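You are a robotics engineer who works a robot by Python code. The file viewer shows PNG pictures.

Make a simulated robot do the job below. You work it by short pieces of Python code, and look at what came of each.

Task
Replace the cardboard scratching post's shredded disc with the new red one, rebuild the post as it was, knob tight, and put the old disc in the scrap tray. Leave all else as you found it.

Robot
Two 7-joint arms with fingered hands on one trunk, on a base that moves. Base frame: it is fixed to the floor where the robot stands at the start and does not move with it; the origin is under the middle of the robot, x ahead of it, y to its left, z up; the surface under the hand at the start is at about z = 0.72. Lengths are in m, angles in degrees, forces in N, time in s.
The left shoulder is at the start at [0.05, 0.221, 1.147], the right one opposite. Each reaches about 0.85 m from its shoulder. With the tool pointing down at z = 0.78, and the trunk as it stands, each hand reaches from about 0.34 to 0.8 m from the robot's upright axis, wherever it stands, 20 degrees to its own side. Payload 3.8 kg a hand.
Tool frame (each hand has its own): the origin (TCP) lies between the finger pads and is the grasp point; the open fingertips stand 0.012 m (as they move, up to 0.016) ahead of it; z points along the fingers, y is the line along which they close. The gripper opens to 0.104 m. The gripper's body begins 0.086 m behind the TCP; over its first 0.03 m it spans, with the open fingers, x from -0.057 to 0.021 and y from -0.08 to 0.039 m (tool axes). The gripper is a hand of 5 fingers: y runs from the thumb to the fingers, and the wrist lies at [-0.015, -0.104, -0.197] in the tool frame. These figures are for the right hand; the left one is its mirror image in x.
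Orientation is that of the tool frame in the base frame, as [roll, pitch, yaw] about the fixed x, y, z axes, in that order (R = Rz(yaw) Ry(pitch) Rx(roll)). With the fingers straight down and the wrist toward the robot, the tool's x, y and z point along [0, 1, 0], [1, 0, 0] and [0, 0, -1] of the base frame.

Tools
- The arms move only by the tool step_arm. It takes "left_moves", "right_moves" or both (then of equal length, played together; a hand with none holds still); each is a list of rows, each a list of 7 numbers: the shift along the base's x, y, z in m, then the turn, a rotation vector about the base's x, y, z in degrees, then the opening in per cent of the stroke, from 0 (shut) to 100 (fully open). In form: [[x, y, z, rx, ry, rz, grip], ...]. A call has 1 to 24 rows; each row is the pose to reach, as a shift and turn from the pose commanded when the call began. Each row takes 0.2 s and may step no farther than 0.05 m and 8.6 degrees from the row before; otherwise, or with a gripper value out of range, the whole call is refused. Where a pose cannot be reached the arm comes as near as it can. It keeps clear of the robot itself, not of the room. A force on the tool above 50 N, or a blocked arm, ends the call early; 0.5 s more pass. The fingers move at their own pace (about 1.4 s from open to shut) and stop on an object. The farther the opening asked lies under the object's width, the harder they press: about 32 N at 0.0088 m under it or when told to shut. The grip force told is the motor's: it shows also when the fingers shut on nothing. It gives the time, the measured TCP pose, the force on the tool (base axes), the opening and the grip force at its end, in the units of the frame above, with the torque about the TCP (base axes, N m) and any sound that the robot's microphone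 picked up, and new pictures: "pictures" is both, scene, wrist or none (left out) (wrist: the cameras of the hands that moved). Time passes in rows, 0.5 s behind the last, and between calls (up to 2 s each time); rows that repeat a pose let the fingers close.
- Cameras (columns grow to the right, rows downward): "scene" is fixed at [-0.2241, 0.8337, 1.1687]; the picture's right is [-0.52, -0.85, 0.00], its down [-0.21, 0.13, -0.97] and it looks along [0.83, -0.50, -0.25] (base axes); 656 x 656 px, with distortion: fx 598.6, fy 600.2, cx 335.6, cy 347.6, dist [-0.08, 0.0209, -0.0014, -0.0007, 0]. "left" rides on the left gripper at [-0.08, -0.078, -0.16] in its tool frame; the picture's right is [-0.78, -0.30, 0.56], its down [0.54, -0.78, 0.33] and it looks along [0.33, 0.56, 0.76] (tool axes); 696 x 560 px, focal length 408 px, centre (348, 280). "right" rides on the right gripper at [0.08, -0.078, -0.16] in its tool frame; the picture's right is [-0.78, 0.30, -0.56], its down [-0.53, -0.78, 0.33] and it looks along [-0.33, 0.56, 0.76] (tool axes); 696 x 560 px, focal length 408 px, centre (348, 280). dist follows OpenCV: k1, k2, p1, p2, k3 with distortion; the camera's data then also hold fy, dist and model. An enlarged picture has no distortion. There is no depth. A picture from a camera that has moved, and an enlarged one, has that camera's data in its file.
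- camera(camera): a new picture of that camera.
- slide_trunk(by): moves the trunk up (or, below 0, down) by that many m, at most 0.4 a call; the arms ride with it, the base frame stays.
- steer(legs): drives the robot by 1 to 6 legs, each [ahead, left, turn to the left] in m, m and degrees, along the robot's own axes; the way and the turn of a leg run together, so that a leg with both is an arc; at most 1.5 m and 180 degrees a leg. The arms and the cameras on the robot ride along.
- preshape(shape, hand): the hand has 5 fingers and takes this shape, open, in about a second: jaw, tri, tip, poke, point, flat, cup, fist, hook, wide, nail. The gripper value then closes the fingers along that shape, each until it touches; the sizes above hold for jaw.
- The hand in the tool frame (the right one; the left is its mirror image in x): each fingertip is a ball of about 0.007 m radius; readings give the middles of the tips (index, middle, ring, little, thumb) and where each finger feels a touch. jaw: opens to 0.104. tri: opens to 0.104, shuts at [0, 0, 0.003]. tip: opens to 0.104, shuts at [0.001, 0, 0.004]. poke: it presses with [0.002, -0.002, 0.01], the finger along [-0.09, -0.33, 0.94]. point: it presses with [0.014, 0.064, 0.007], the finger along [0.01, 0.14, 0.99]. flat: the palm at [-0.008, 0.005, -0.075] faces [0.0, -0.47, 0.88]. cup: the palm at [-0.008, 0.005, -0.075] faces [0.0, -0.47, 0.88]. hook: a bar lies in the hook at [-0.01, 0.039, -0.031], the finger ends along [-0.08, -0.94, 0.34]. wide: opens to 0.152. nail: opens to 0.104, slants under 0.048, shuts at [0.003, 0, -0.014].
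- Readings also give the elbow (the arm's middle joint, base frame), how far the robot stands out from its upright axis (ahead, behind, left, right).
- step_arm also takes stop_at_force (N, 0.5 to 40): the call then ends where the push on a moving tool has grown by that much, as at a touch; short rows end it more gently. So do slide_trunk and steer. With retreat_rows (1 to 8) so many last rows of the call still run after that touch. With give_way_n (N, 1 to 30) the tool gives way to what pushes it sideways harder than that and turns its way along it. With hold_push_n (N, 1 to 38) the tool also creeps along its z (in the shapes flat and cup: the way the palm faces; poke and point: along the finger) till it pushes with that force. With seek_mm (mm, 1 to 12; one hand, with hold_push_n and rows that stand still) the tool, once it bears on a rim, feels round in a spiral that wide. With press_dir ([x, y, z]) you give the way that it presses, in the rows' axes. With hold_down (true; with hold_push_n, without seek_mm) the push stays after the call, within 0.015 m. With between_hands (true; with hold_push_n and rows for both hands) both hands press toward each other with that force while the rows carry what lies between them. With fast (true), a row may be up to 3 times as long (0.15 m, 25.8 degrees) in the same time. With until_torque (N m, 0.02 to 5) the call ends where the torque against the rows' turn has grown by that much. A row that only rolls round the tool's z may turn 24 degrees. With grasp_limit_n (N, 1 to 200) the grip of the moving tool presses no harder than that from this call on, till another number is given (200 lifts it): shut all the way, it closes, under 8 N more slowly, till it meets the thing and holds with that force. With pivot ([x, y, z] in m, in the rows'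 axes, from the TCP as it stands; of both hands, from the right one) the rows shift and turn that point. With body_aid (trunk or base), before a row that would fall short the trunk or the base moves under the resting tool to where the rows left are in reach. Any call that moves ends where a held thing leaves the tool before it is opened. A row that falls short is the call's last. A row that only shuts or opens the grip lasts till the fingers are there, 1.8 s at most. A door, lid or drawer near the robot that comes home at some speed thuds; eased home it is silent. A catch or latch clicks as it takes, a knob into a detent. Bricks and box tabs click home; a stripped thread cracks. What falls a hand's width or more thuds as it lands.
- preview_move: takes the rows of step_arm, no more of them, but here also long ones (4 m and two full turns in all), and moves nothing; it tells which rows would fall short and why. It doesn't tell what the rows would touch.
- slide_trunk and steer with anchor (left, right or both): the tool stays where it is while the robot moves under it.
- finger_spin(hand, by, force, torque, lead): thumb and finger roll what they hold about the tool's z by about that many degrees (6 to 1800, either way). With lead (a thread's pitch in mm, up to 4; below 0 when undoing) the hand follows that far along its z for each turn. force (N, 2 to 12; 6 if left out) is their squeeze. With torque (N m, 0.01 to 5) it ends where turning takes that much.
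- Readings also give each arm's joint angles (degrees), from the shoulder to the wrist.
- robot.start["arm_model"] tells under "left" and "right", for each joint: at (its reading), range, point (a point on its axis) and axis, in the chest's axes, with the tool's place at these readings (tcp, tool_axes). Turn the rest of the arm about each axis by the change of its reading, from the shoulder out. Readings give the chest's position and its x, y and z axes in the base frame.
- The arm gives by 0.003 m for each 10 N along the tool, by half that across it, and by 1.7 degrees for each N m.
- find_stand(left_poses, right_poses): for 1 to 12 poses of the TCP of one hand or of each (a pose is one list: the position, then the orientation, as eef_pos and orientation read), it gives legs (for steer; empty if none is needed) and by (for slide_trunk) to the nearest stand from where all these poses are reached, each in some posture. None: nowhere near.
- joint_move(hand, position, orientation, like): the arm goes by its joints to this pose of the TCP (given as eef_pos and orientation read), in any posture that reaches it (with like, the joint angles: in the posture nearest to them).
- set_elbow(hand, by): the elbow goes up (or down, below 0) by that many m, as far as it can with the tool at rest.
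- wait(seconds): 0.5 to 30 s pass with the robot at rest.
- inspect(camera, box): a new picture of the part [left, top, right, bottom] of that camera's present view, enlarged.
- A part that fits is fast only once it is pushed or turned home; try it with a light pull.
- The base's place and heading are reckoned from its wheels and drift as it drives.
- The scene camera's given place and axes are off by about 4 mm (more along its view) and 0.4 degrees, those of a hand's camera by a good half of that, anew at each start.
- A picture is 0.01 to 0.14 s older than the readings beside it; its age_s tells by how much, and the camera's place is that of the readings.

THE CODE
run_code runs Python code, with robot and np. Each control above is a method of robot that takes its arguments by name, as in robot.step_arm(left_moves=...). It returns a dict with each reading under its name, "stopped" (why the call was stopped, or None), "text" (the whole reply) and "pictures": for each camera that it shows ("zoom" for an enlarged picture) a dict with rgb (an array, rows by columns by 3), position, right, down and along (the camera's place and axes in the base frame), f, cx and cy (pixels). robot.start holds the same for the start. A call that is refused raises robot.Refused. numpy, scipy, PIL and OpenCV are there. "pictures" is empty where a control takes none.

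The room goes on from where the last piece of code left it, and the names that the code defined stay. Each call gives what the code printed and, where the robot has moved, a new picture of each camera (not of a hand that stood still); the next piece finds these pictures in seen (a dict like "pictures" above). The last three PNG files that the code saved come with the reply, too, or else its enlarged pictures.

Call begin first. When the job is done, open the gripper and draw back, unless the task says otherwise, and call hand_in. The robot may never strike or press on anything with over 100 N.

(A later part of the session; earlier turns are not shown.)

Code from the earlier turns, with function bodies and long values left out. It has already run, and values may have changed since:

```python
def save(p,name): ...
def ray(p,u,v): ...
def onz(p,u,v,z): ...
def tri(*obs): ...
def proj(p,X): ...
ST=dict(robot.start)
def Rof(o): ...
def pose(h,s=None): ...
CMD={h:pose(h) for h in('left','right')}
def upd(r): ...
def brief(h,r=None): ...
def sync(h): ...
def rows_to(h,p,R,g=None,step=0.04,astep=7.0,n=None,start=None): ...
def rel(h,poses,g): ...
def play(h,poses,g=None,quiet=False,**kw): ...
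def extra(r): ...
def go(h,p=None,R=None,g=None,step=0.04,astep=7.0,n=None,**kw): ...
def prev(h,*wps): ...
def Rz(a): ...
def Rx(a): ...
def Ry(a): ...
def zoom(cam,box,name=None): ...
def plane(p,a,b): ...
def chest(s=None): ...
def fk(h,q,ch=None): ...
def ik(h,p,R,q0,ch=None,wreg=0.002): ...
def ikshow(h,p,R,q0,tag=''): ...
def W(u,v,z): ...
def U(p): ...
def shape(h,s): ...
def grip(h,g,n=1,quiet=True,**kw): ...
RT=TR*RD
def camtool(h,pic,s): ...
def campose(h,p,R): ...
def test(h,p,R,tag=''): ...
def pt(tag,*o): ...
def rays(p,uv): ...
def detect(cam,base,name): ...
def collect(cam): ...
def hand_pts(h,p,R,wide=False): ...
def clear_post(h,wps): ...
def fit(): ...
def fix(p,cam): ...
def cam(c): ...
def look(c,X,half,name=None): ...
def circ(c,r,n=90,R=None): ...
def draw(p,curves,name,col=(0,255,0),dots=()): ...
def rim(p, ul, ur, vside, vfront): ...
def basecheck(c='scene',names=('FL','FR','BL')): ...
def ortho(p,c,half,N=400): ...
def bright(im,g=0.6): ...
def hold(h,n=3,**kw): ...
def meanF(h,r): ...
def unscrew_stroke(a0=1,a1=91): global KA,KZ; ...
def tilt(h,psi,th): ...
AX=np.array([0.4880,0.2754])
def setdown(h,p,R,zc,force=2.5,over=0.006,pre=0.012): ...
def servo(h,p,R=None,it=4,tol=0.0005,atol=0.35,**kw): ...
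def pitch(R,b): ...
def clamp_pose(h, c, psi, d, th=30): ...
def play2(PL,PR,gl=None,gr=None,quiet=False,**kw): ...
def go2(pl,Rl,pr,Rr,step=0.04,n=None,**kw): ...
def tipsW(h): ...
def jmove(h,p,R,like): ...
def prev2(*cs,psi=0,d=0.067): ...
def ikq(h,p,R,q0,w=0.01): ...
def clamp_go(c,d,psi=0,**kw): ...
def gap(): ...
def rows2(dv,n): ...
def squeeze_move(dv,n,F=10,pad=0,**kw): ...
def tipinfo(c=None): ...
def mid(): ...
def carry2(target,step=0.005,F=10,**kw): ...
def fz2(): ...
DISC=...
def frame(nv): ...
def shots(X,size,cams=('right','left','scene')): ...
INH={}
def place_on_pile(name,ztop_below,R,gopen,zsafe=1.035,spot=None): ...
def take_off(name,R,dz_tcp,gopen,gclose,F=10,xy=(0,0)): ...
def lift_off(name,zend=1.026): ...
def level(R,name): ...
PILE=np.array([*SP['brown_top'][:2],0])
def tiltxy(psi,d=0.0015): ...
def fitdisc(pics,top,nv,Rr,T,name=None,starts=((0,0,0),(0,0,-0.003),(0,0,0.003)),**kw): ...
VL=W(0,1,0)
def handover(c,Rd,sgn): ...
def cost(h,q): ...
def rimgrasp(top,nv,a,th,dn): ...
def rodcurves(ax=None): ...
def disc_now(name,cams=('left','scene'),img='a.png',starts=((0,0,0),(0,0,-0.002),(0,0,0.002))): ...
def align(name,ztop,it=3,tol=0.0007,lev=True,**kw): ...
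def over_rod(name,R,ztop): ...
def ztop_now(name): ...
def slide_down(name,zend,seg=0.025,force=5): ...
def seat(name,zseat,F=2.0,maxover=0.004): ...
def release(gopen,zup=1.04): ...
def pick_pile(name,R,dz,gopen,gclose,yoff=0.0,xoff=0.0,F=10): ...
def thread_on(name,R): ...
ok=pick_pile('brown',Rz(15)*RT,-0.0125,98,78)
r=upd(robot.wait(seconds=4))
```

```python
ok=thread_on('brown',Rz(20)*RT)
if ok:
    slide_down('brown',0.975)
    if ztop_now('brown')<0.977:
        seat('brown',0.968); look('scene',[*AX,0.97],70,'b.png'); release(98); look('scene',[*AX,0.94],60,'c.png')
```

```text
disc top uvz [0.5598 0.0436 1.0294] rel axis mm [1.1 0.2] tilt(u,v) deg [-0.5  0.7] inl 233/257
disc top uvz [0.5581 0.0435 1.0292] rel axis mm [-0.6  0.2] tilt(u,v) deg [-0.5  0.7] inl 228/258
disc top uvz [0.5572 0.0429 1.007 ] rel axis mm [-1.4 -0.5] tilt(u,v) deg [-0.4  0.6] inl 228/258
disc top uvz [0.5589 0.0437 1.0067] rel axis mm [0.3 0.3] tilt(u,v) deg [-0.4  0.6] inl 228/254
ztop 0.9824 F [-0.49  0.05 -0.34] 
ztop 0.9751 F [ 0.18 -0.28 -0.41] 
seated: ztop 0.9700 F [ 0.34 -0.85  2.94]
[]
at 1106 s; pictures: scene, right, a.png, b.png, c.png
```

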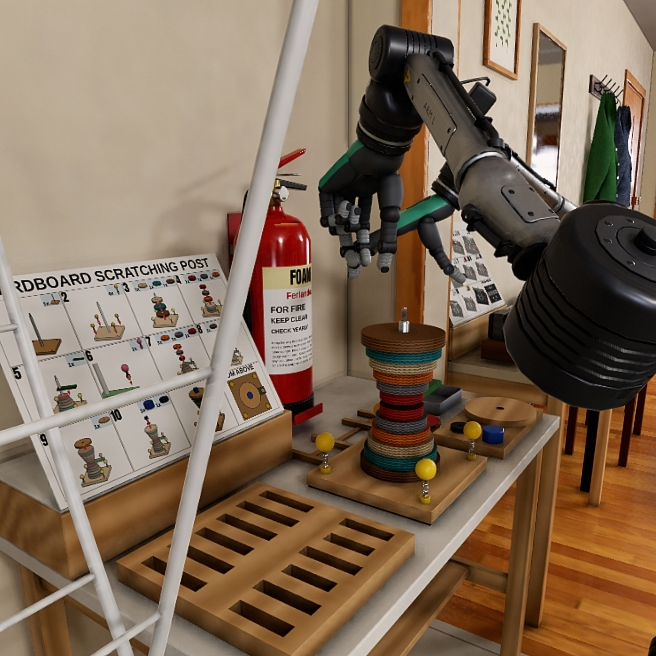

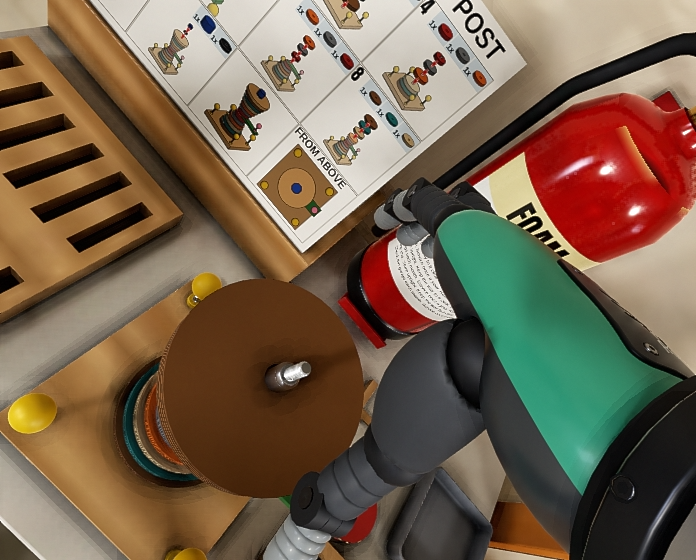

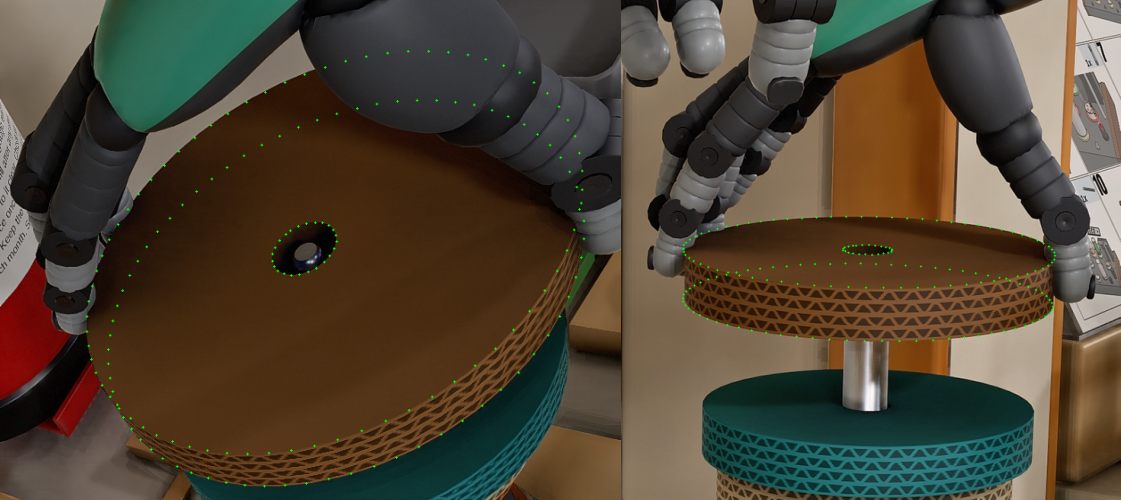

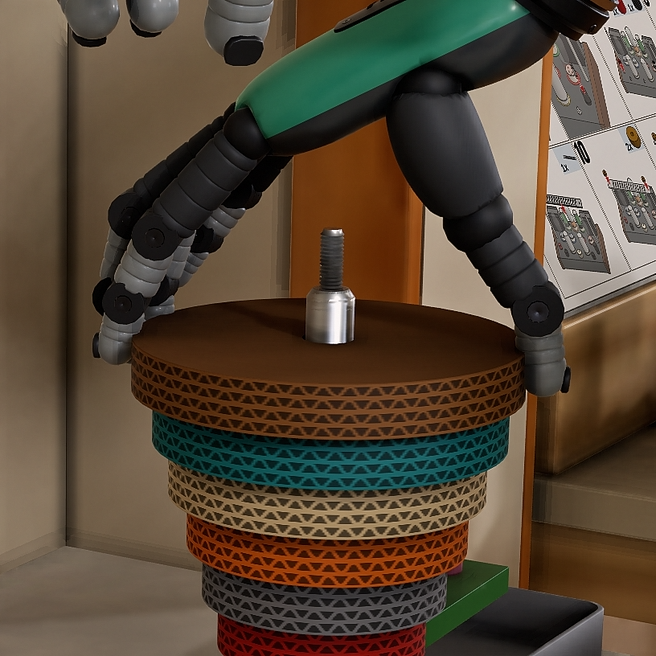

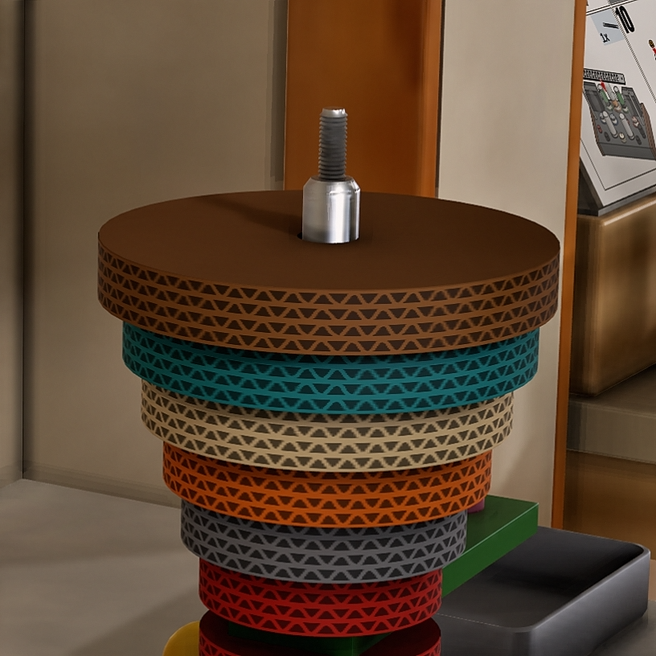

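```python
go('right',W(0.52,-0.25,1.05),tilt('right',0,30),quiet=True,step=0.03)
shape('right','tip'); shape('left','tip')
grip('right',63,3,grasp_limit_n=200); grip('left',63,3,grasp_limit_n=200)
p,R=clamp_pose('right',[*PILE[:2],1.05],0,0.08); go('right',p,R,quiet=True)
p,R=clamp_pose('left',[*AX,1.08],0,0.10); go('left',p,R,quiet=True,step=0.03)
p,R=clamp_pose('left',[*PILE[:2],1.05],0,0.08); go('left',p,R,quiet=True,step=0.03)
print(ST['left_joint angles'],ST['right_joint angles'])
clamp_go([*PILE[:2],0.79],0.08,quiet=True,step=0.02,stop_at_force=6)
print(ST['left_joint angles'],ST['right_joint angles'],ST['chest position'])
top=np.array([*W(0.501,-0.286,0)[:2],0.7545])
cl,_=fitdisc(shots(top,0.072,cams=('left',)),top,[0,0,1],*DISC['plate'],name='a.png',fixn=True)
cr,_=fitdisc(shots(top,0.072,cams=('right',)),top,[0,0,1],*DISC['plate'],name='b.png',fixn=True)
```

```text
NOTE err 0.0070 0.6 None
left joints allow a turn about the tool's z of: [150.0, -70.0]
[89.2, 2.5, -66.4, 92.3, 44.7, -81.7, 91.2] [59.4, 90.1, -35.3, 101.5, 110.9, -61.7, 19.4]
[67.7, 7.0, -84.6, 86.7, 22.1, -58.4, 99.8] [39.2, 83.5, -53.7, 95.5, 117.0, -28.0, -4.3] [0.0151, 0.0061, 1.1356]
disc top uvz [ 0.5015 -0.2866  0.7541] rel axis mm [ -57.1 -330. ] tilt(u,v) deg [ 0. -0.] inl 128/128
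disc top uvz [ 0.5031 -0.2863  0.7545] rel axis mm [ -55.6 -329.7] tilt(u,v) deg [-0.  0.] inl 125/125
at 1131 s; pictures: scene, right, left, a.png, b.png
```

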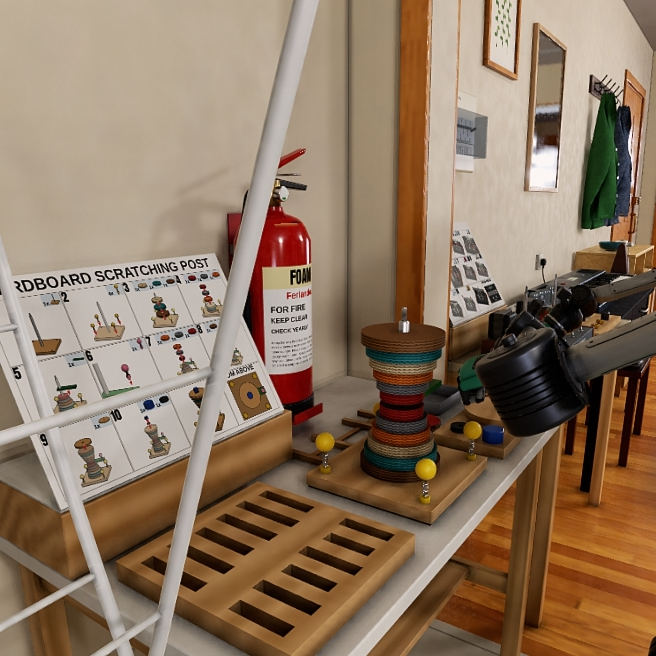

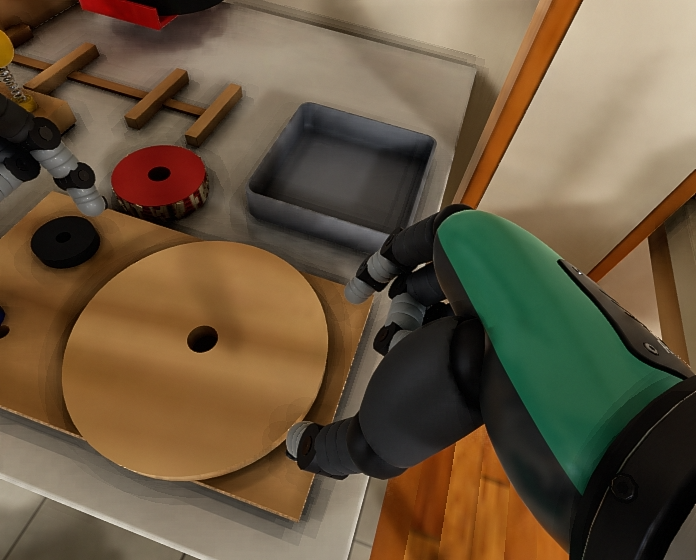

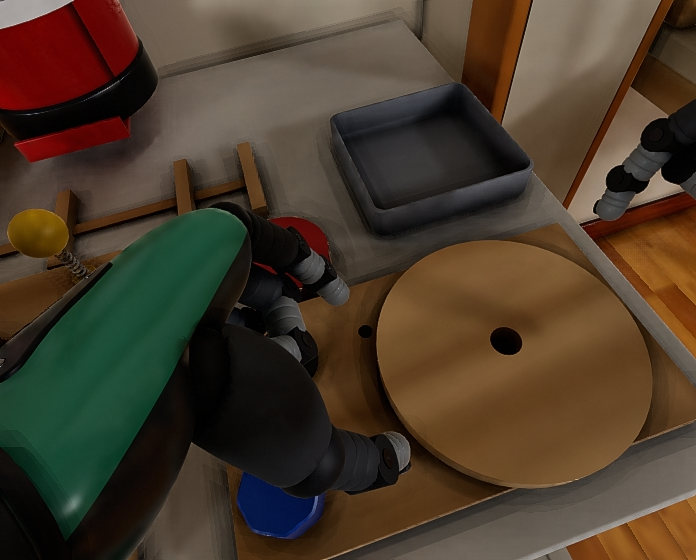

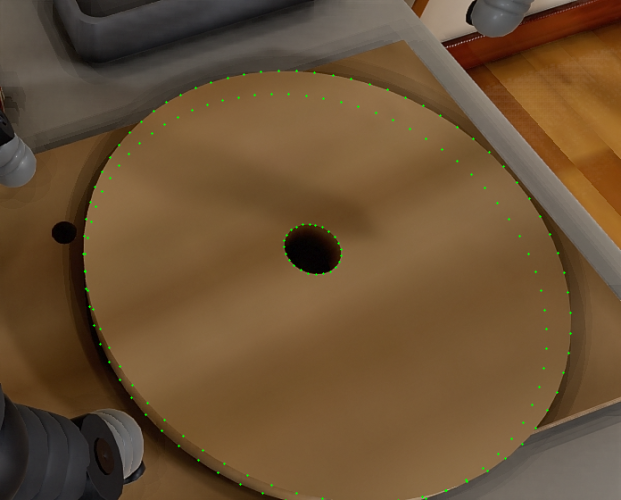

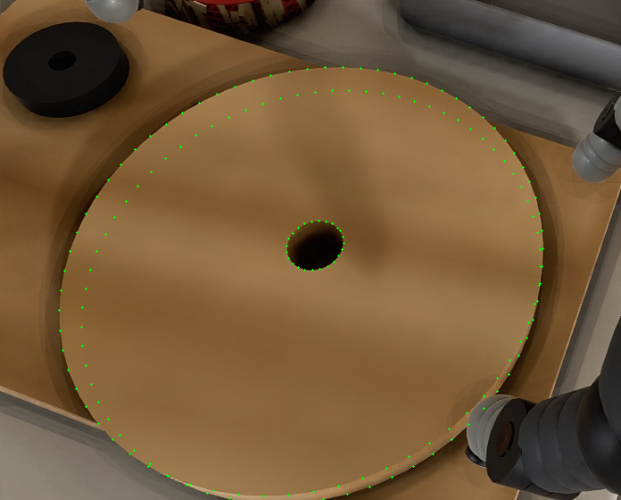

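```python
PZ2=0.7498
pl,Rl=clamp_pose('left',[*cl[:2],PZ2],0,0.075); pr,Rr=clamp_pose('right',[*cr[:2],PZ2],0,0.075)
go2(pl+[0,0,0.012],Rl,pr+[0,0,0.012],Rr,quiet=True,step=0.01)
r=go2(pl,Rl,pr,Rr,step=0.002,stop_at_force=3)
def tips_rel(c):
    for h in('left','right'): print(' ',h,U(tipsW(h)[[0,4]]-c).round(4).tolist(),ST[h+'_grip_width'],ST[h+'_finger_force'])
tips_rel((cl+cr)/2)
```

```text
left t 1133.9 pos [0.5421, 0.0227, 0.7547] ori [180.0, 30.4, 115.0] F [-0.2, 0.4, -0.4] T [0.0, -0.01, 0.02] w 0.0685 gf 0.1 elb [0.1793, 0.3216, 0.9642] stop None
right t 1133.9 pos [0.6097, -0.1155, 0.752] ori [-179.8, -29.9, 115.2] F [0.3, 0.1, -0.9] T [0.02, 0.01, 0.0] w 0.0663 gf 0.0 elb [0.3121, -0.4106, 1.0734] stop None
  left [[0.0394, 0.0762, -0.0034], [-0.0424, 0.0758, -0.0028]] 0.0685 0.1
  right [[0.0406, -0.0742, -0.0063], [-0.0387, -0.0747, -0.0046]] 0.0663 0.0
at 1134 s; pictures: scene, right, left
```

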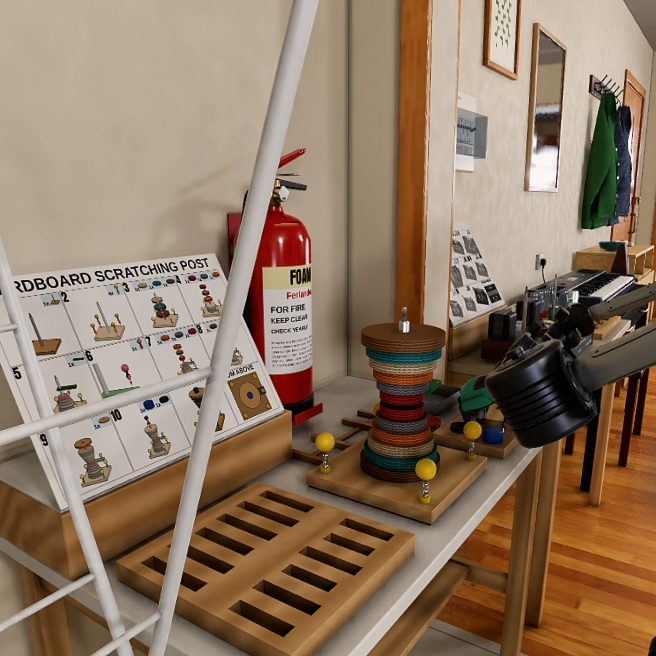

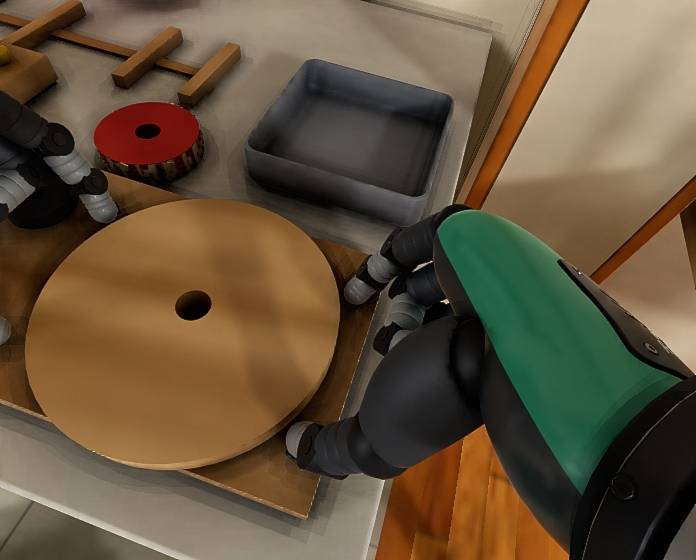

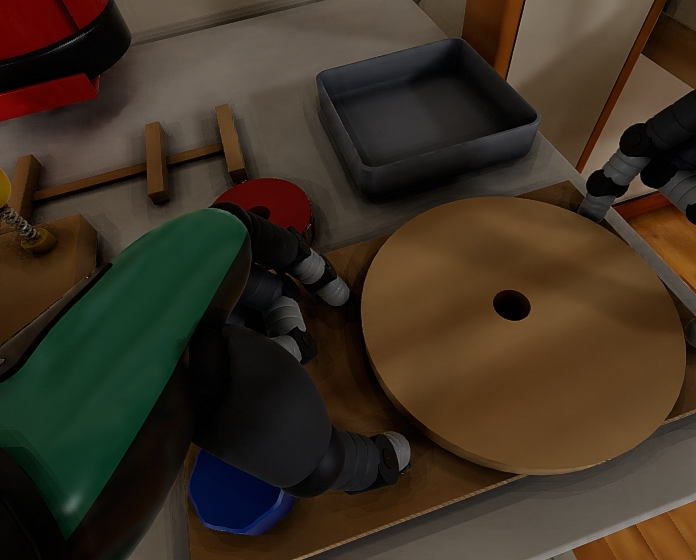

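```python
cc=(cl+cr)/2
r=go2(CMD['left'][0]+[0,0,-0.002]-VL*0.006,None,CMD['right'][0]+VL*0.005,None,n=4,stop_at_force=3)
tips_rel(cc)
r=squeeze_move([0,0,0],8); tips_rel(cc)
r=upd(robot.wait(seconds=3)); tips_rel(cc)
r=squeeze_move([0,0,0],6); tips_rel(cc)
```

```text
left t 1135.0 pos [0.5445, 0.0187, 0.7554] ori [180.0, 30.4, 115.0] F [0.6, -0.1, -0.1] T [0.02, 0.04, -0.01] w 0.0685 gf 0.1 elb [0.1857, 0.3182, 0.9628] stop None
right t 1135.0 pos [0.6071, -0.1104, 0.7529] ori [-179.9, -29.9, 115.3] F [0.4, -1.2, 0.9] T [0.01, -0.04, 0.01] w 0.0663 gf 0.0 elb [0.3148, -0.4105, 1.0725] stop None
  left [[0.0399, 0.0716, -0.0027], [-0.0419, 0.0711, -0.0021]] 0.0685 0.1
  right [[0.0404, -0.0685, -0.0054], [-0.0389, -0.069, -0.0038]] 0.0663 0.0
['left_mean force: [-2.87, 6.87, 1.34]', 'left_touch: [[-0.0022, 0.0366, 0.0052], -, -, -, [0.004, -0.0391, 0.0068]]', 'right_mean force: [2.99, -7.41, 0.21]', 'right_touch: [[0.0021, 0.0285, 0.0056], -, -, -, [-0.0032, -0.0301, 0.0058]]']
  mid [ 0.504  -0.2858  0.7536] gap [  0.6 134.2  -0.4] FL [ 0.5 12.   3.7] FR [  0.5 -13.8   1.1] t 1137.1
  left [[0.0407, 0.0674, -0.0034], [-0.0385, 0.0705, -0.0062]] 0.0624 0.5
  right [[0.0323, -0.0655, -0.0047], [-0.0298, -0.0697, -0.0043]] 0.0498 6.3
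  left [[0.0379, 0.0641, -0.0045], [-0.0411, 0.0713, -0.0053]] 0.063 1.0
  right [[0.0361, -0.0632, -0.0034], [-0.038, -0.0696, -0.0046]] 0.0598 0.7
['left_mean force: [-3.35, 8.55, 2.27]', 'left_touch: [[-0.0036, 0.036, 0.0058], -, -, -, [0.0052, -0.0401, 0.0059]]', 'right_mean force: [3.21, -8.64, 3.15]', 'right_touch: [[0.0034, 0.0328, 0.0065], -, -, -, [-0.0063, -0.0371, 0.0057]]']
  mid [ 0.5034 -0.2861  0.7546] gap [ -0.6 129.9  -2.3] FL [-0.4  9.9  2.9] FR [-1.1 -9.   3.7] t 1141.5
  left [[0.0381, 0.0638, -0.0044], [-0.0403, 0.071, -0.0056]] 0.0635 0.6
  right [[0.0387, -0.0619, -0.0024], [-0.0377, -0.0704, -0.0057]] 0.0619 0.9
at 1142 s; pictures: scene, right, left
```

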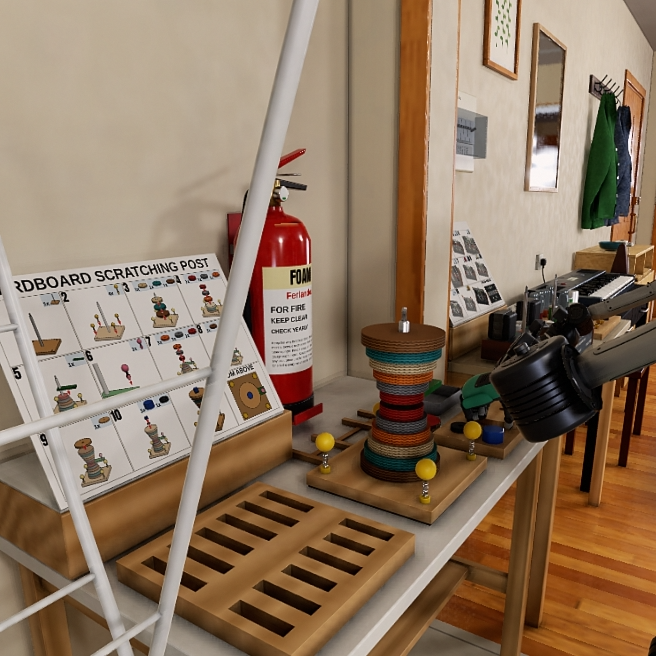

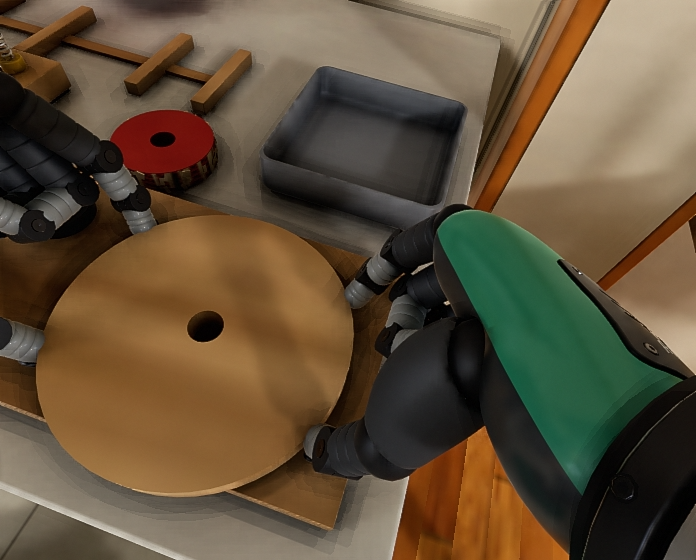

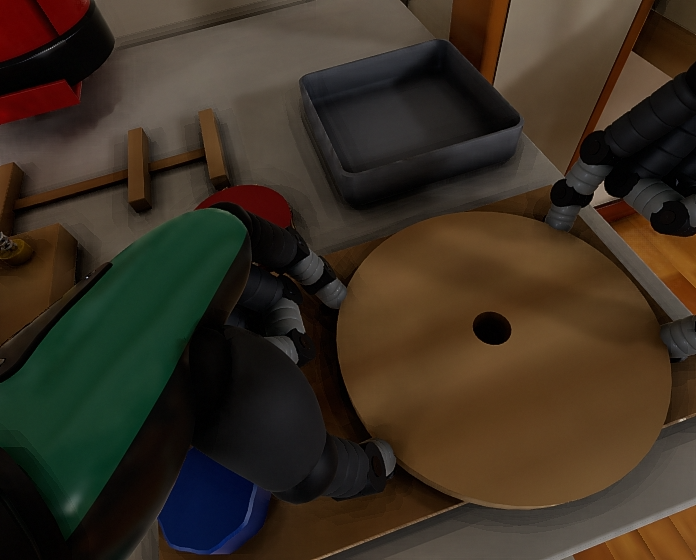

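```python
def plate_now(guess=None,img='a.png',cams=('left','right')):
    global PLOFF
    top=mid()+PLOFF if guess is None else guess
    c,nn=fitdisc(shots(top,0.072,cams=cams),top,[0,0,1],*DISC['plate'],name=img,starts=((0,0,0),(0,0,-0.003),(0,0,0.003)))
    PLOFF=c-mid()
    for h in('left','right'): 
        T=tipsW(h)[[0,4]]-c; print('  ',h,'tips below top mm',(T@nn*1000).round(1),'uv',(U(T)[:,:2]*1000).round(0).tolist(),ST[h+'_grip_width'])
    return c,nn
PLOFF=W(-0.005,0,0)
plate_now()
r=squeeze_move([0,0,0.010],5,pad=3)
plate_now()
r=upd(robot.wait(seconds=8)); r=squeeze_move([0,0,0],10)
plate_now();
```

```text
disc top uvz [ 0.4953 -0.2845  0.7562] rel axis mm [ -63.3 -327.9] tilt(u,v) deg [ 0.3 -0. ] inl 200/246
   left tips below top mm [-6.  -7.7] uv [[45.0, 62.0], [-33.0, 69.0]] 0.0635
   right tips below top mm [-3.9 -7.6] uv [[46.0, -64.0], [-31.0, -72.0]] 0.0619
['left_mean force: [-3.67, 8.84, -0.67]', 'left_touch: [[-0.0038, 0.0364, 0.0054], -, -, -, [0.0032, -0.039, 0.0044]]', 'right_mean force: [3.84, -8.81, -1.03]', 'right_touch: [[0.0023, 0.0345, 0.0066], -, -, -, [-0.0043, -0.0367, 0.0052]]']
  mid [ 0.5028 -0.2863  0.7632] gap [ -0.9 127.8  -1.3] FL [ 0.4  9.3 -0.2] FR [ -0.2 -10.3  -0.5] t 1143.3
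disc top uvz [ 0.4956 -0.2856  0.7617] rel axis mm [ -63.  -328.9] tilt(u,v) deg [-0.6  0. ] inl 211/251
   left tips below top mm [-2.5 -3.7] uv [[44.0, 61.0], [-34.0, 69.0]] 0.0638
   right tips below top mm [-1.7 -2.5] uv [[45.0, -64.0], [-30.0, -71.0]] 0.0619
['left_mean force: [-4.16, 9.33, -0.48]', 'left_touch: [[-0.0035, 0.0357, 0.0058], -, -, -, [0.0023, -0.0388, 0.0047]]', 'right_mean force: [4.16, -9.31, -0.74]', 'right_touch: [[0.0022, 0.0329, 0.0064], -, -, -, [-0.0028, -0.0355, 0.0047]]']
  mid [ 0.503  -0.2863  0.7633] gap [ -0.5 127.8  -0.9] FL [ 0.5  8.6 -1.5] FR [ 0.5 -9.4 -0.8] t 1153.5
disc top uvz [ 0.4958 -0.2856  0.7618] rel axis mm [ -62.9 -328.9] tilt(u,v) deg [-0.6 -0.1] inl 208/249
   left tips below top mm [-2.5 -3.7] uv [[44.0, 61.0], [-34.0, 69.0]] 0.0638
   right tips below top mm [-1.7 -4.4] uv [[44.0, -64.0], [-30.0, -71.0]] 0.0619
at 1154 s; pictures: scene, right, left, a.png
```

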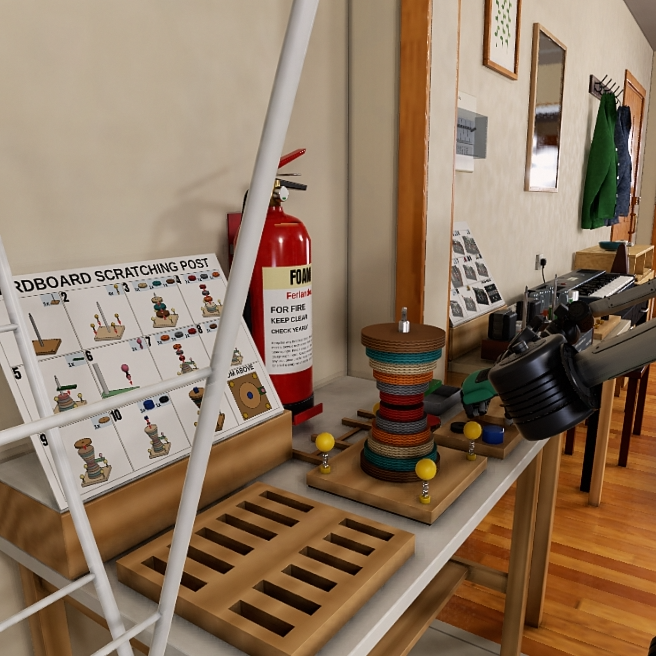

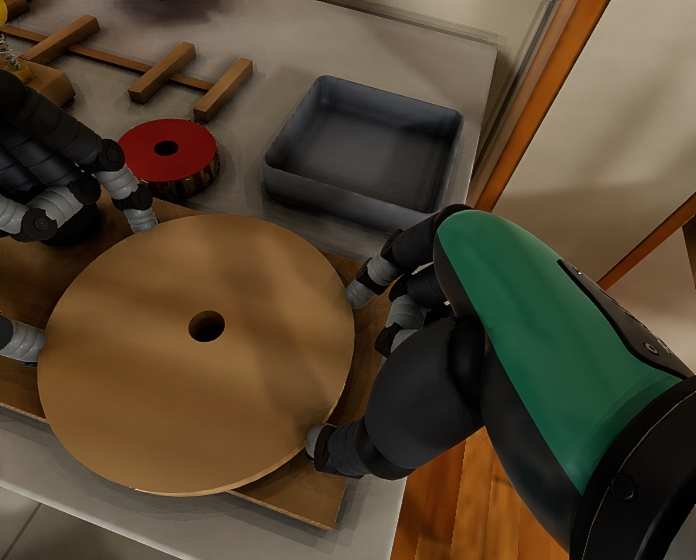

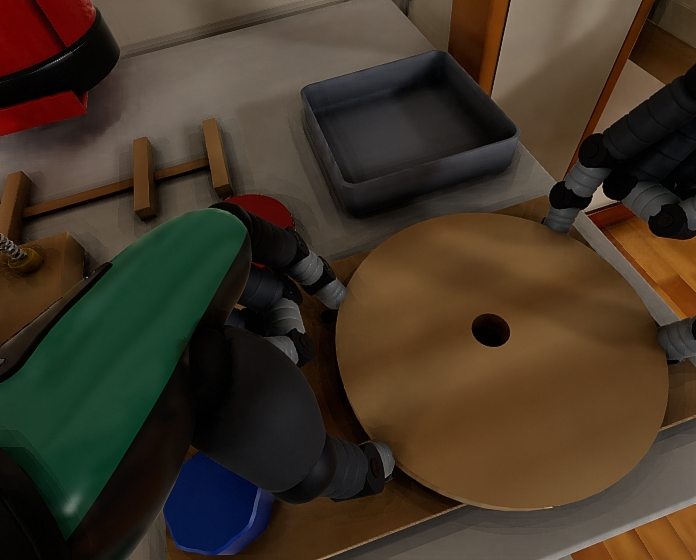

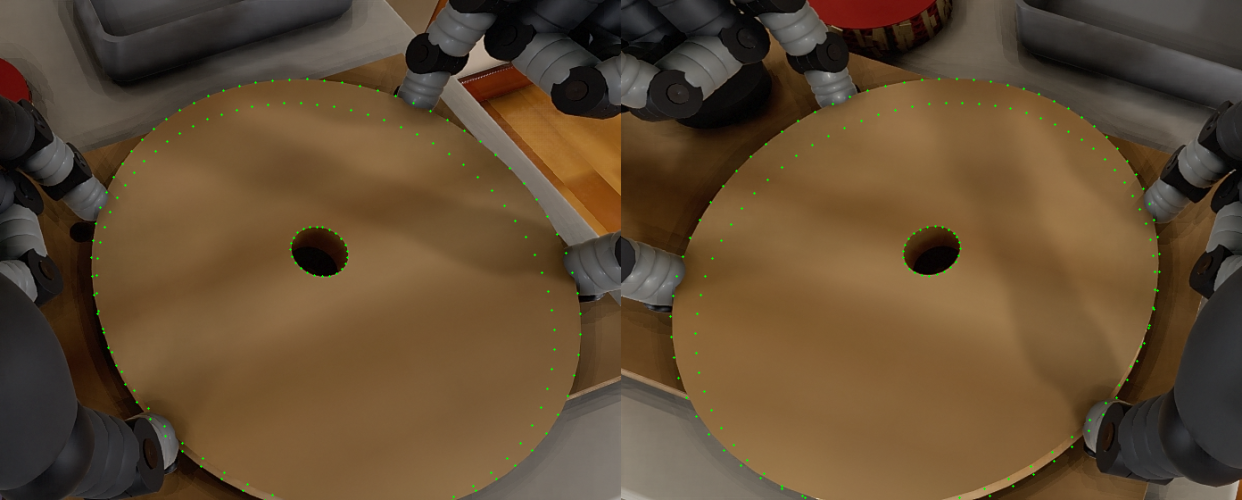

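```python
def plate_inhand():
    out=[]
    for h in('left','right'):
        top=mid()+PLOFF
        c,nn=fitdisc(shots(top,0.072,cams=(h,)),top,[0,0,1],*DISC['plate'],fixn=True,starts=((0,0,0),))
        T=tipsW(h)[[0,4]]-c; out.append((T[:,2]*1000).round(1).tolist())
    print('tips below top (own camera):',out); return out
plate_inhand()
r=squeeze_move([0,0,0.03],10,pad=1); plate_inhand()
r=squeeze_move([0,0,-0.025],8,pad=1); plate_inhand()
```

```text
disc top uvz [ 0.4958 -0.2854  0.7621] rel axis mm [ -62.8 -328.8] tilt(u,v) deg [-0. -0.] inl 111/125
disc top uvz [ 0.4965 -0.2852  0.7614] rel axis mm [ -62.2 -328.6] tilt(u,v) deg [-0. -0.] inl 118/126
tips below top (own camera): [[-2.2, -4.2], [-1.0, -4.5]]
['left_touch: [[-0.0032, 0.0357, 0.006], -, -, -, [0.0026, -0.0385, 0.0047]]', 'right_touch: [[0.0026, 0.0344, 0.0057], -, -, -, [-0.0042, -0.0356, 0.0051]]']
  mid [ 0.5026 -0.2849  0.793 ] gap [ -0.5 126.3  -1. ] FL [ 0.5 10.9 -0.8] FR [-0.8 -9.5 -0.4] t 1155.9
disc top uvz [ 0.4951 -0.2845  0.7925] rel axis mm [ -63.6 -327.9] tilt(u,v) deg [-0. -0.] inl 110/126
disc top uvz [ 0.4963 -0.2845  0.7927] rel axis mm [ -62.4 -327.8] tilt(u,v) deg [-0. -0.] inl 113/124
tips below top (own camera): [[-2.9, -4.8], [-2.7, -5.5]]
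['left_touch: [[-0.0028, 0.0366, 0.0052], -, -, -, [0.0031, -0.0391, 0.0044]]', 'right_touch: [[0.0014, 0.034, 0.0064], -, -, -, [-0.0039, -0.0361, 0.0049]]']
  mid [ 0.5027 -0.2857  0.7681] gap [ -1.1 128.4  -0.6] FL [ 0.3  9.8 -0.1] FR [-0.3 -9.2 -1.2] t 1158.1
disc top uvz [ 0.4954 -0.285   0.7668] rel axis mm [ -63.3 -328.3] tilt(u,v) deg [-0.  0.] inl 117/125
disc top uvz [ 0.4952 -0.2845  0.7666] rel axis mm [ -63.5 -327.9] tilt(u,v) deg [-0.  0.] inl 113/125
tips below top (own camera): [[-2.0, -3.7], [-1.7, -4.5]]
at 1158 s; pictures: scene, right, left, 1483_zoom.png, 1487_zoom.png, 1490_zoom.png
```

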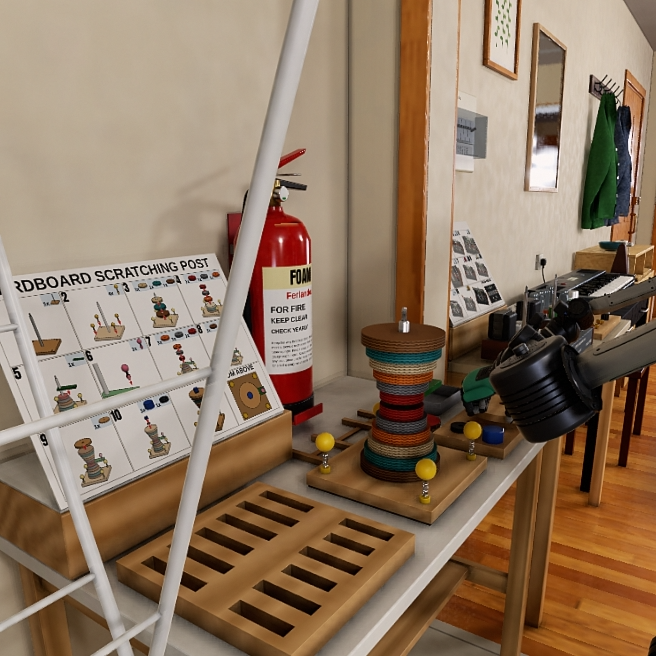

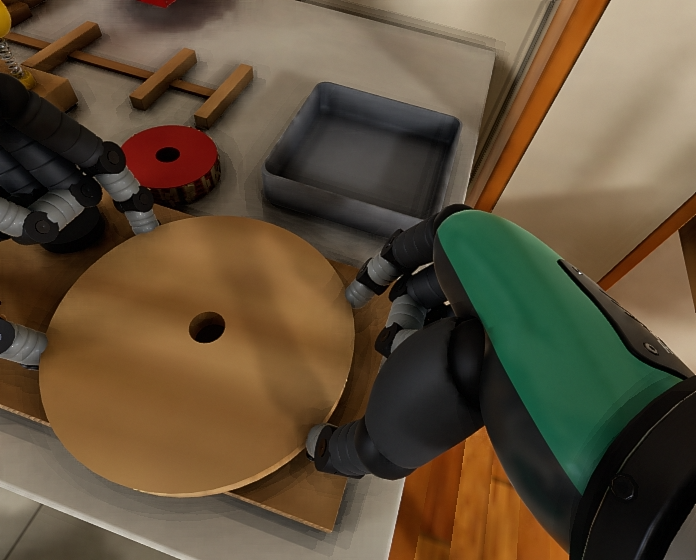

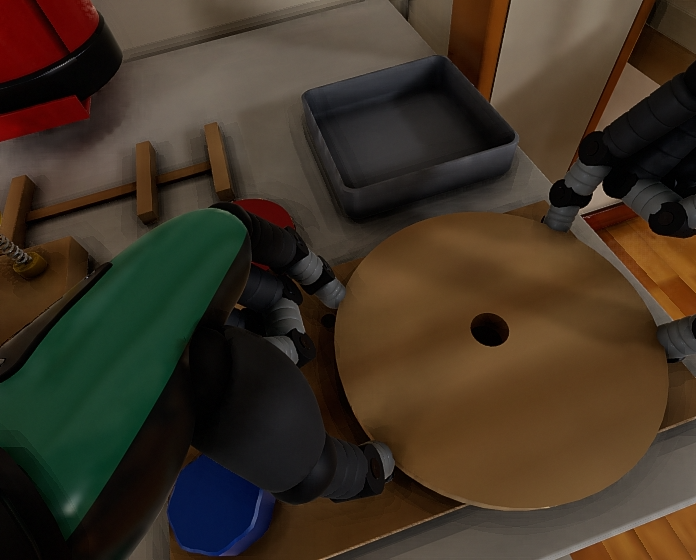

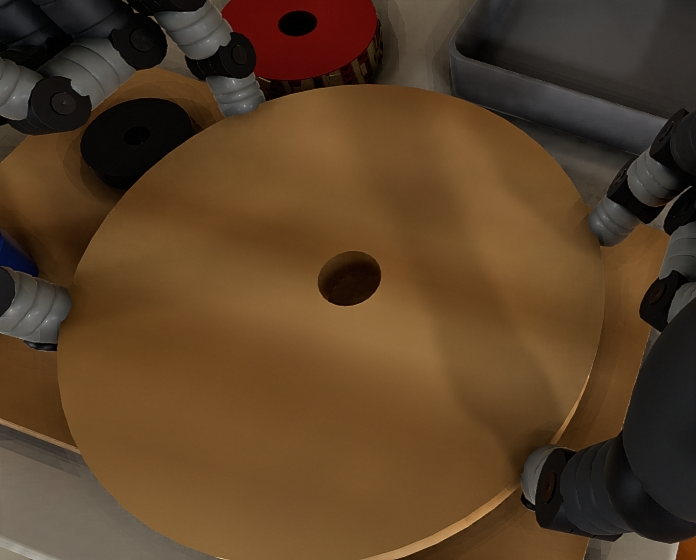

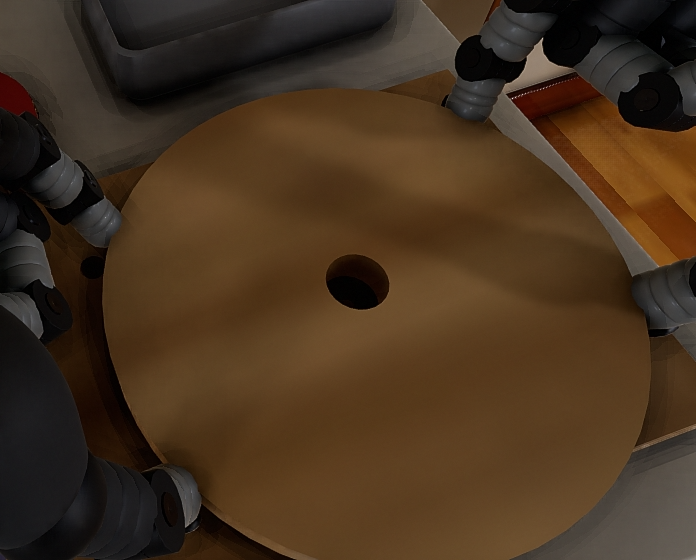

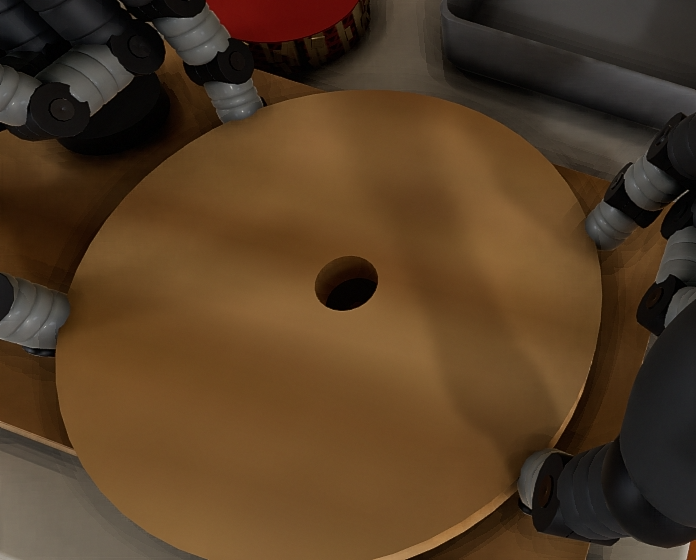

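```python
m0=mid()
ok=carry2([m0[0],m0[1],0.88]); t=plate_inhand()
if ok and np.max(t)<0.5: ok=carry2([m0[0],m0[1],1.042]); t=plate_inhand()
tg=np.array([*AX,1.042])-PLOFF*[1,1,0]
if ok and np.max(t)<0.5: ok=carry2(tg); t=plate_inhand()
c,nn=plate_now()
```

```text
['left_touch: [[-0.0033, 0.0355, 0.0054], -, -, -, [0.003, -0.039, 0.0053]]', 'right_touch: [[0.0016, 0.0343, 0.0058], -, -, -, [-0.0038, -0.0371, 0.0049]]']
  mid [ 0.5024 -0.2855  0.8793] gap [ -0.7 127.7  -1.6] FL [-0.5  8.7 -2.1] FR [-0.8 -9.3  0. ] t 1163.1
  w 0.0644 0.0609 [71.4, 2.6, -76.1, 89.1, 27.3, -69.1, 93.6] [49.8, 90.3, -54.6, 104.8, 110.7, -34.2, 10.0]
disc top uvz [ 0.4961 -0.2846  0.8767] rel axis mm [ -62.5 -328. ] tilt(u,v) deg [-0. -0.] inl 111/124
disc top uvz [ 0.4964 -0.2835  0.8787] rel axis mm [ -62.2 -326.8] tilt(u,v) deg [-0. -0.] inl 115/126
tips below top (own camera): [[-0.9, -2.9], [-2.1, -4.9]]
['left_touch: [[-0.0032, 0.0371, 0.0048], -, -, -, [0.0031, -0.0399, 0.0045]]', 'right_touch: [[0.0017, 0.0328, 0.0058], -, -, -, [-0.0037, -0.0358, 0.0041]]']
  mid [ 0.5031 -0.286   0.9931] gap [ -1.1 127.6   1.1] FL [ 0.9 10.3 -1.2] FR [-0.9 -9.6  0.1] t 1168.2
  w 0.0648 0.0607 [79.6, -0.6, -66.4, 91.0, 35.3, -80.7, 89.0] [57.1, 92.7, -44.3, 106.6, 110.7, -49.6, 18.4]
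['left_touch: [[-0.0029, 0.0365, 0.0045], -, -, -, [0.0025, -0.0402, 0.0049]]', 'right_touch: [[0.0023, 0.0334, 0.0061], -, -, -, [-0.0035, -0.0361, 0.005]]']
  mid [ 0.5036 -0.2861  1.0411] gap [ -2.  126.5   0.4] FL [ 0.6 10.6  0.2] FR [ -0.  -10.5  -1.3] t 1170.6
  w 0.065 0.0607 [83.8, -2.7, -62.1, 89.5, 38.4, -85.0, 87.1] [60.7, 90.7, -39.1, 105.0, 109.5, -58.2, 22.0]
disc top uvz [ 0.4953 -0.2836  1.04  ] rel axis mm [ -63.4 -327. ] tilt(u,v) deg [-0. -0.] inl 94/125
disc top uvz [ 0.4966 -0.2835  1.0407] rel axis mm [ -62.1 -326.9] tilt(u,v) deg [-0. -0.] inl 113/126
tips below top (own camera): [[-1.5, -3.5], [-3.2, -6.0]]
['left_touch: [[-0.0023, 0.0375, 0.0054], -, -, -, [0.0032, -0.0402, 0.0049]]', 'right_touch: [[0.0027, 0.0331, 0.0065], -, -, -, [-0.0038, -0.0363, 0.0056]]']
  mid [ 0.5243 -0.1731  1.0429] gap [ -0.6 127.6   1.9] FL [ 1.  10.8 -1.3] FR [  0.1 -10.1  -0.4] t 1175.7
  w 0.0652 0.0605 [78.0, 14.7, -54.6, 103.6, 43.9, -86.3, 80.0] [65.7, 74.1, -39.0, 112.9, 88.1, -64.1, 44.6]
['left_touch: [[-0.0025, 0.0377, 0.0049], -, -, -, [0.0024, -0.0397, 0.0049]]', 'right_touch: [[0.0036, 0.0344, 0.0064], -, -, -, [-0.004, -0.0361, 0.0053]]']
  mid [ 0.5447 -0.0598  1.0428] gap [ -2.3 128.4   1.6] FL [-0.5 10.5 -0.2] FR [ 0.2 -9.3 -0.5] t 1180.8
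  w 0.0656 0.0599 [72.0, 30.6, -44.9, 109.8, 52.7, -83.8, 69.3] [73.2, 54.3, -45.8, 112.7, 70.7, -71.8, 60.2]
['left_touch: [[-0.0032, 0.0382, 0.0052], -, -, -, [0.0027, -0.0401, 0.0046]]', 'right_touch: [[0.0016, 0.0344, 0.0048], -, -, -, [-0.0044, -0.0374, 0.0044]]']
  mid [0.5667 0.0425 1.0424] gap [ -1.3 127.2   1.4] FL [-0.2 11.4 -0.6] FR [ -0.1 -10.   -1.4] t 1185.4
  w 0.0655 0.0604 [66.7, 42.6, -35.7, 108.2, 62.5, -80.0, 56.5] [78.9, 36.1, -52.8, 105.4, 59.1, -75.8, 68.7]
disc top uvz [0.5585 0.0435 1.0402] rel axis mm [-0.1  0.2] tilt(u,v) deg [-0. -0.] inl 81/124
disc top uvz [0.5602 0.0444 1.0405] rel axis mm [1.6 1. ] tilt(u,v) deg [-0. -0.] inl 94/120
tips below top (own camera): [[-0.3, -2.2], [-2.7, -4.5]]
disc top uvz [0.5583 0.0433 1.0407] rel axis mm [-0.4 -0.1] tilt(u,v) deg [-0.6 -1.4] inl 153/215
   left tips below top mm [-2.8 -4. ] uv [[48.0, 61.0], [-35.0, 68.0]] 0.0655
   right tips below top mm [-1.9 -2.7] uv [[47.0, -63.0], [-29.0, -70.0]] 0.0604
at 1185 s; pictures: scene, right, left, a.png
```

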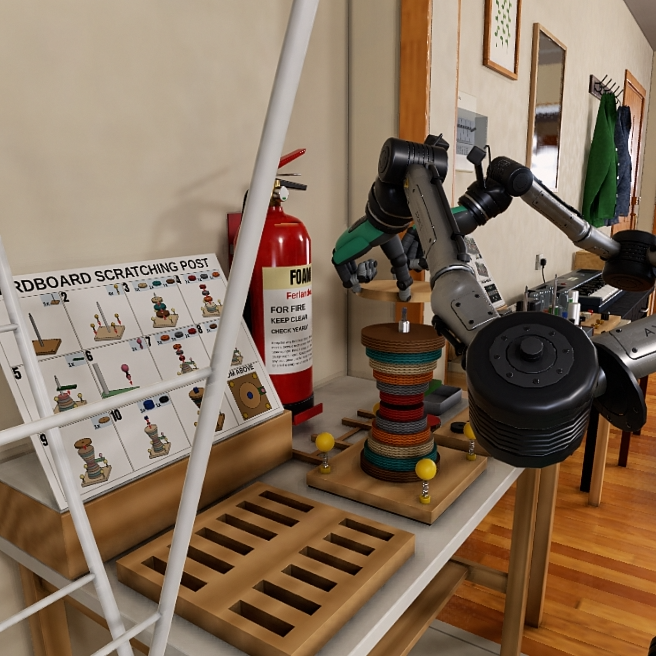

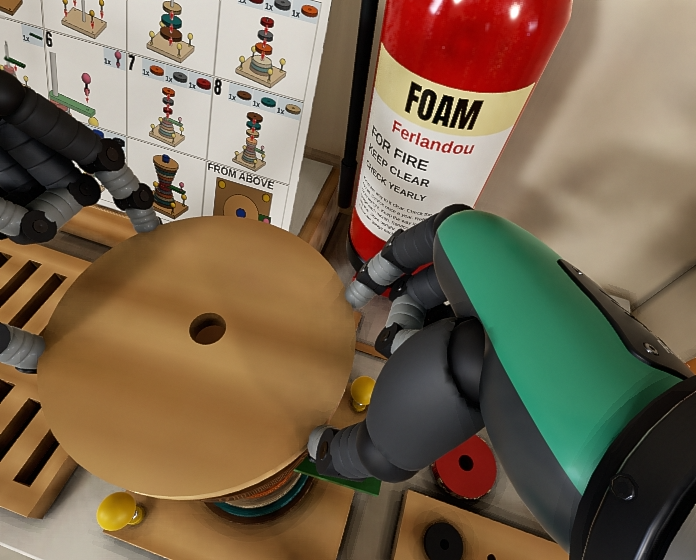

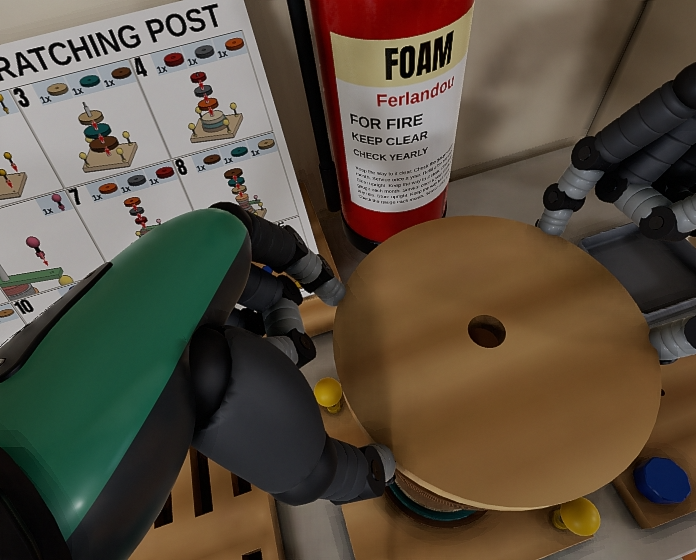

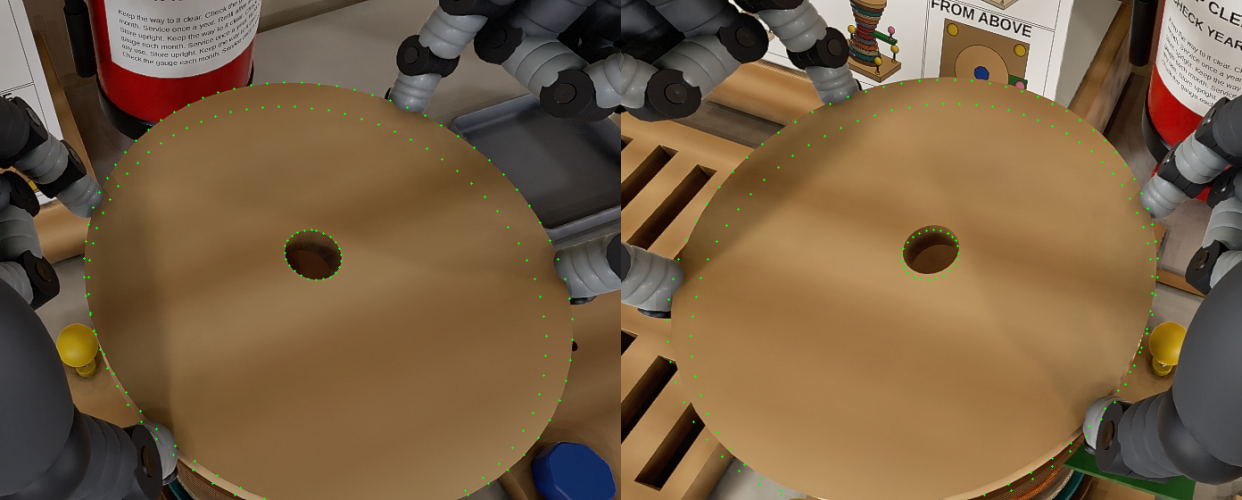

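```python
r=squeeze_move([0,0,1.0035-c[2]],14,pad=2)
c,nn=plate_now()
zl=look('left',[*AX,1.003],56); zr=look('right',[*AX,1.003],56)
for z,nm in((zl,'b.png'),(zr,'c.png')): save(z,nm)
```

```text
['left_mean force: [-4.02, 9.04, -0.51]', 'left_touch: [[-0.0025, 0.0365, 0.0067], -, -, -, [0.0027, -0.0402, 0.005]]', 'right_mean force: [3.92, -9.25, -1.08]', 'right_touch: [[0.0024, 0.0345, 0.0053], -, -, -, [-0.005, -0.0374, 0.0046]]']
  mid [0.567  0.0427 1.005 ] gap [ -0.8 126.    2.1] FL [-0.2 11.4 -0.7] FR [ -0.1 -10.6  -0.4] t 1189.1
disc top uvz [0.559  0.0433 1.0017] rel axis mm [ 0.4 -0.1] tilt(u,v) deg [-0.1 -1. ] inl 141/173
   left tips below top mm [-1.5 -2.4] uv [[46.0, 61.0], [-34.0, 68.0]] 0.0656
   right tips below top mm [-0.6 -2.9] uv [[46.0, -62.0], [-30.0, -70.0]] 0.0605
at 1189 s; pictures: scene, right, left, a.png, b.png, c.png
```

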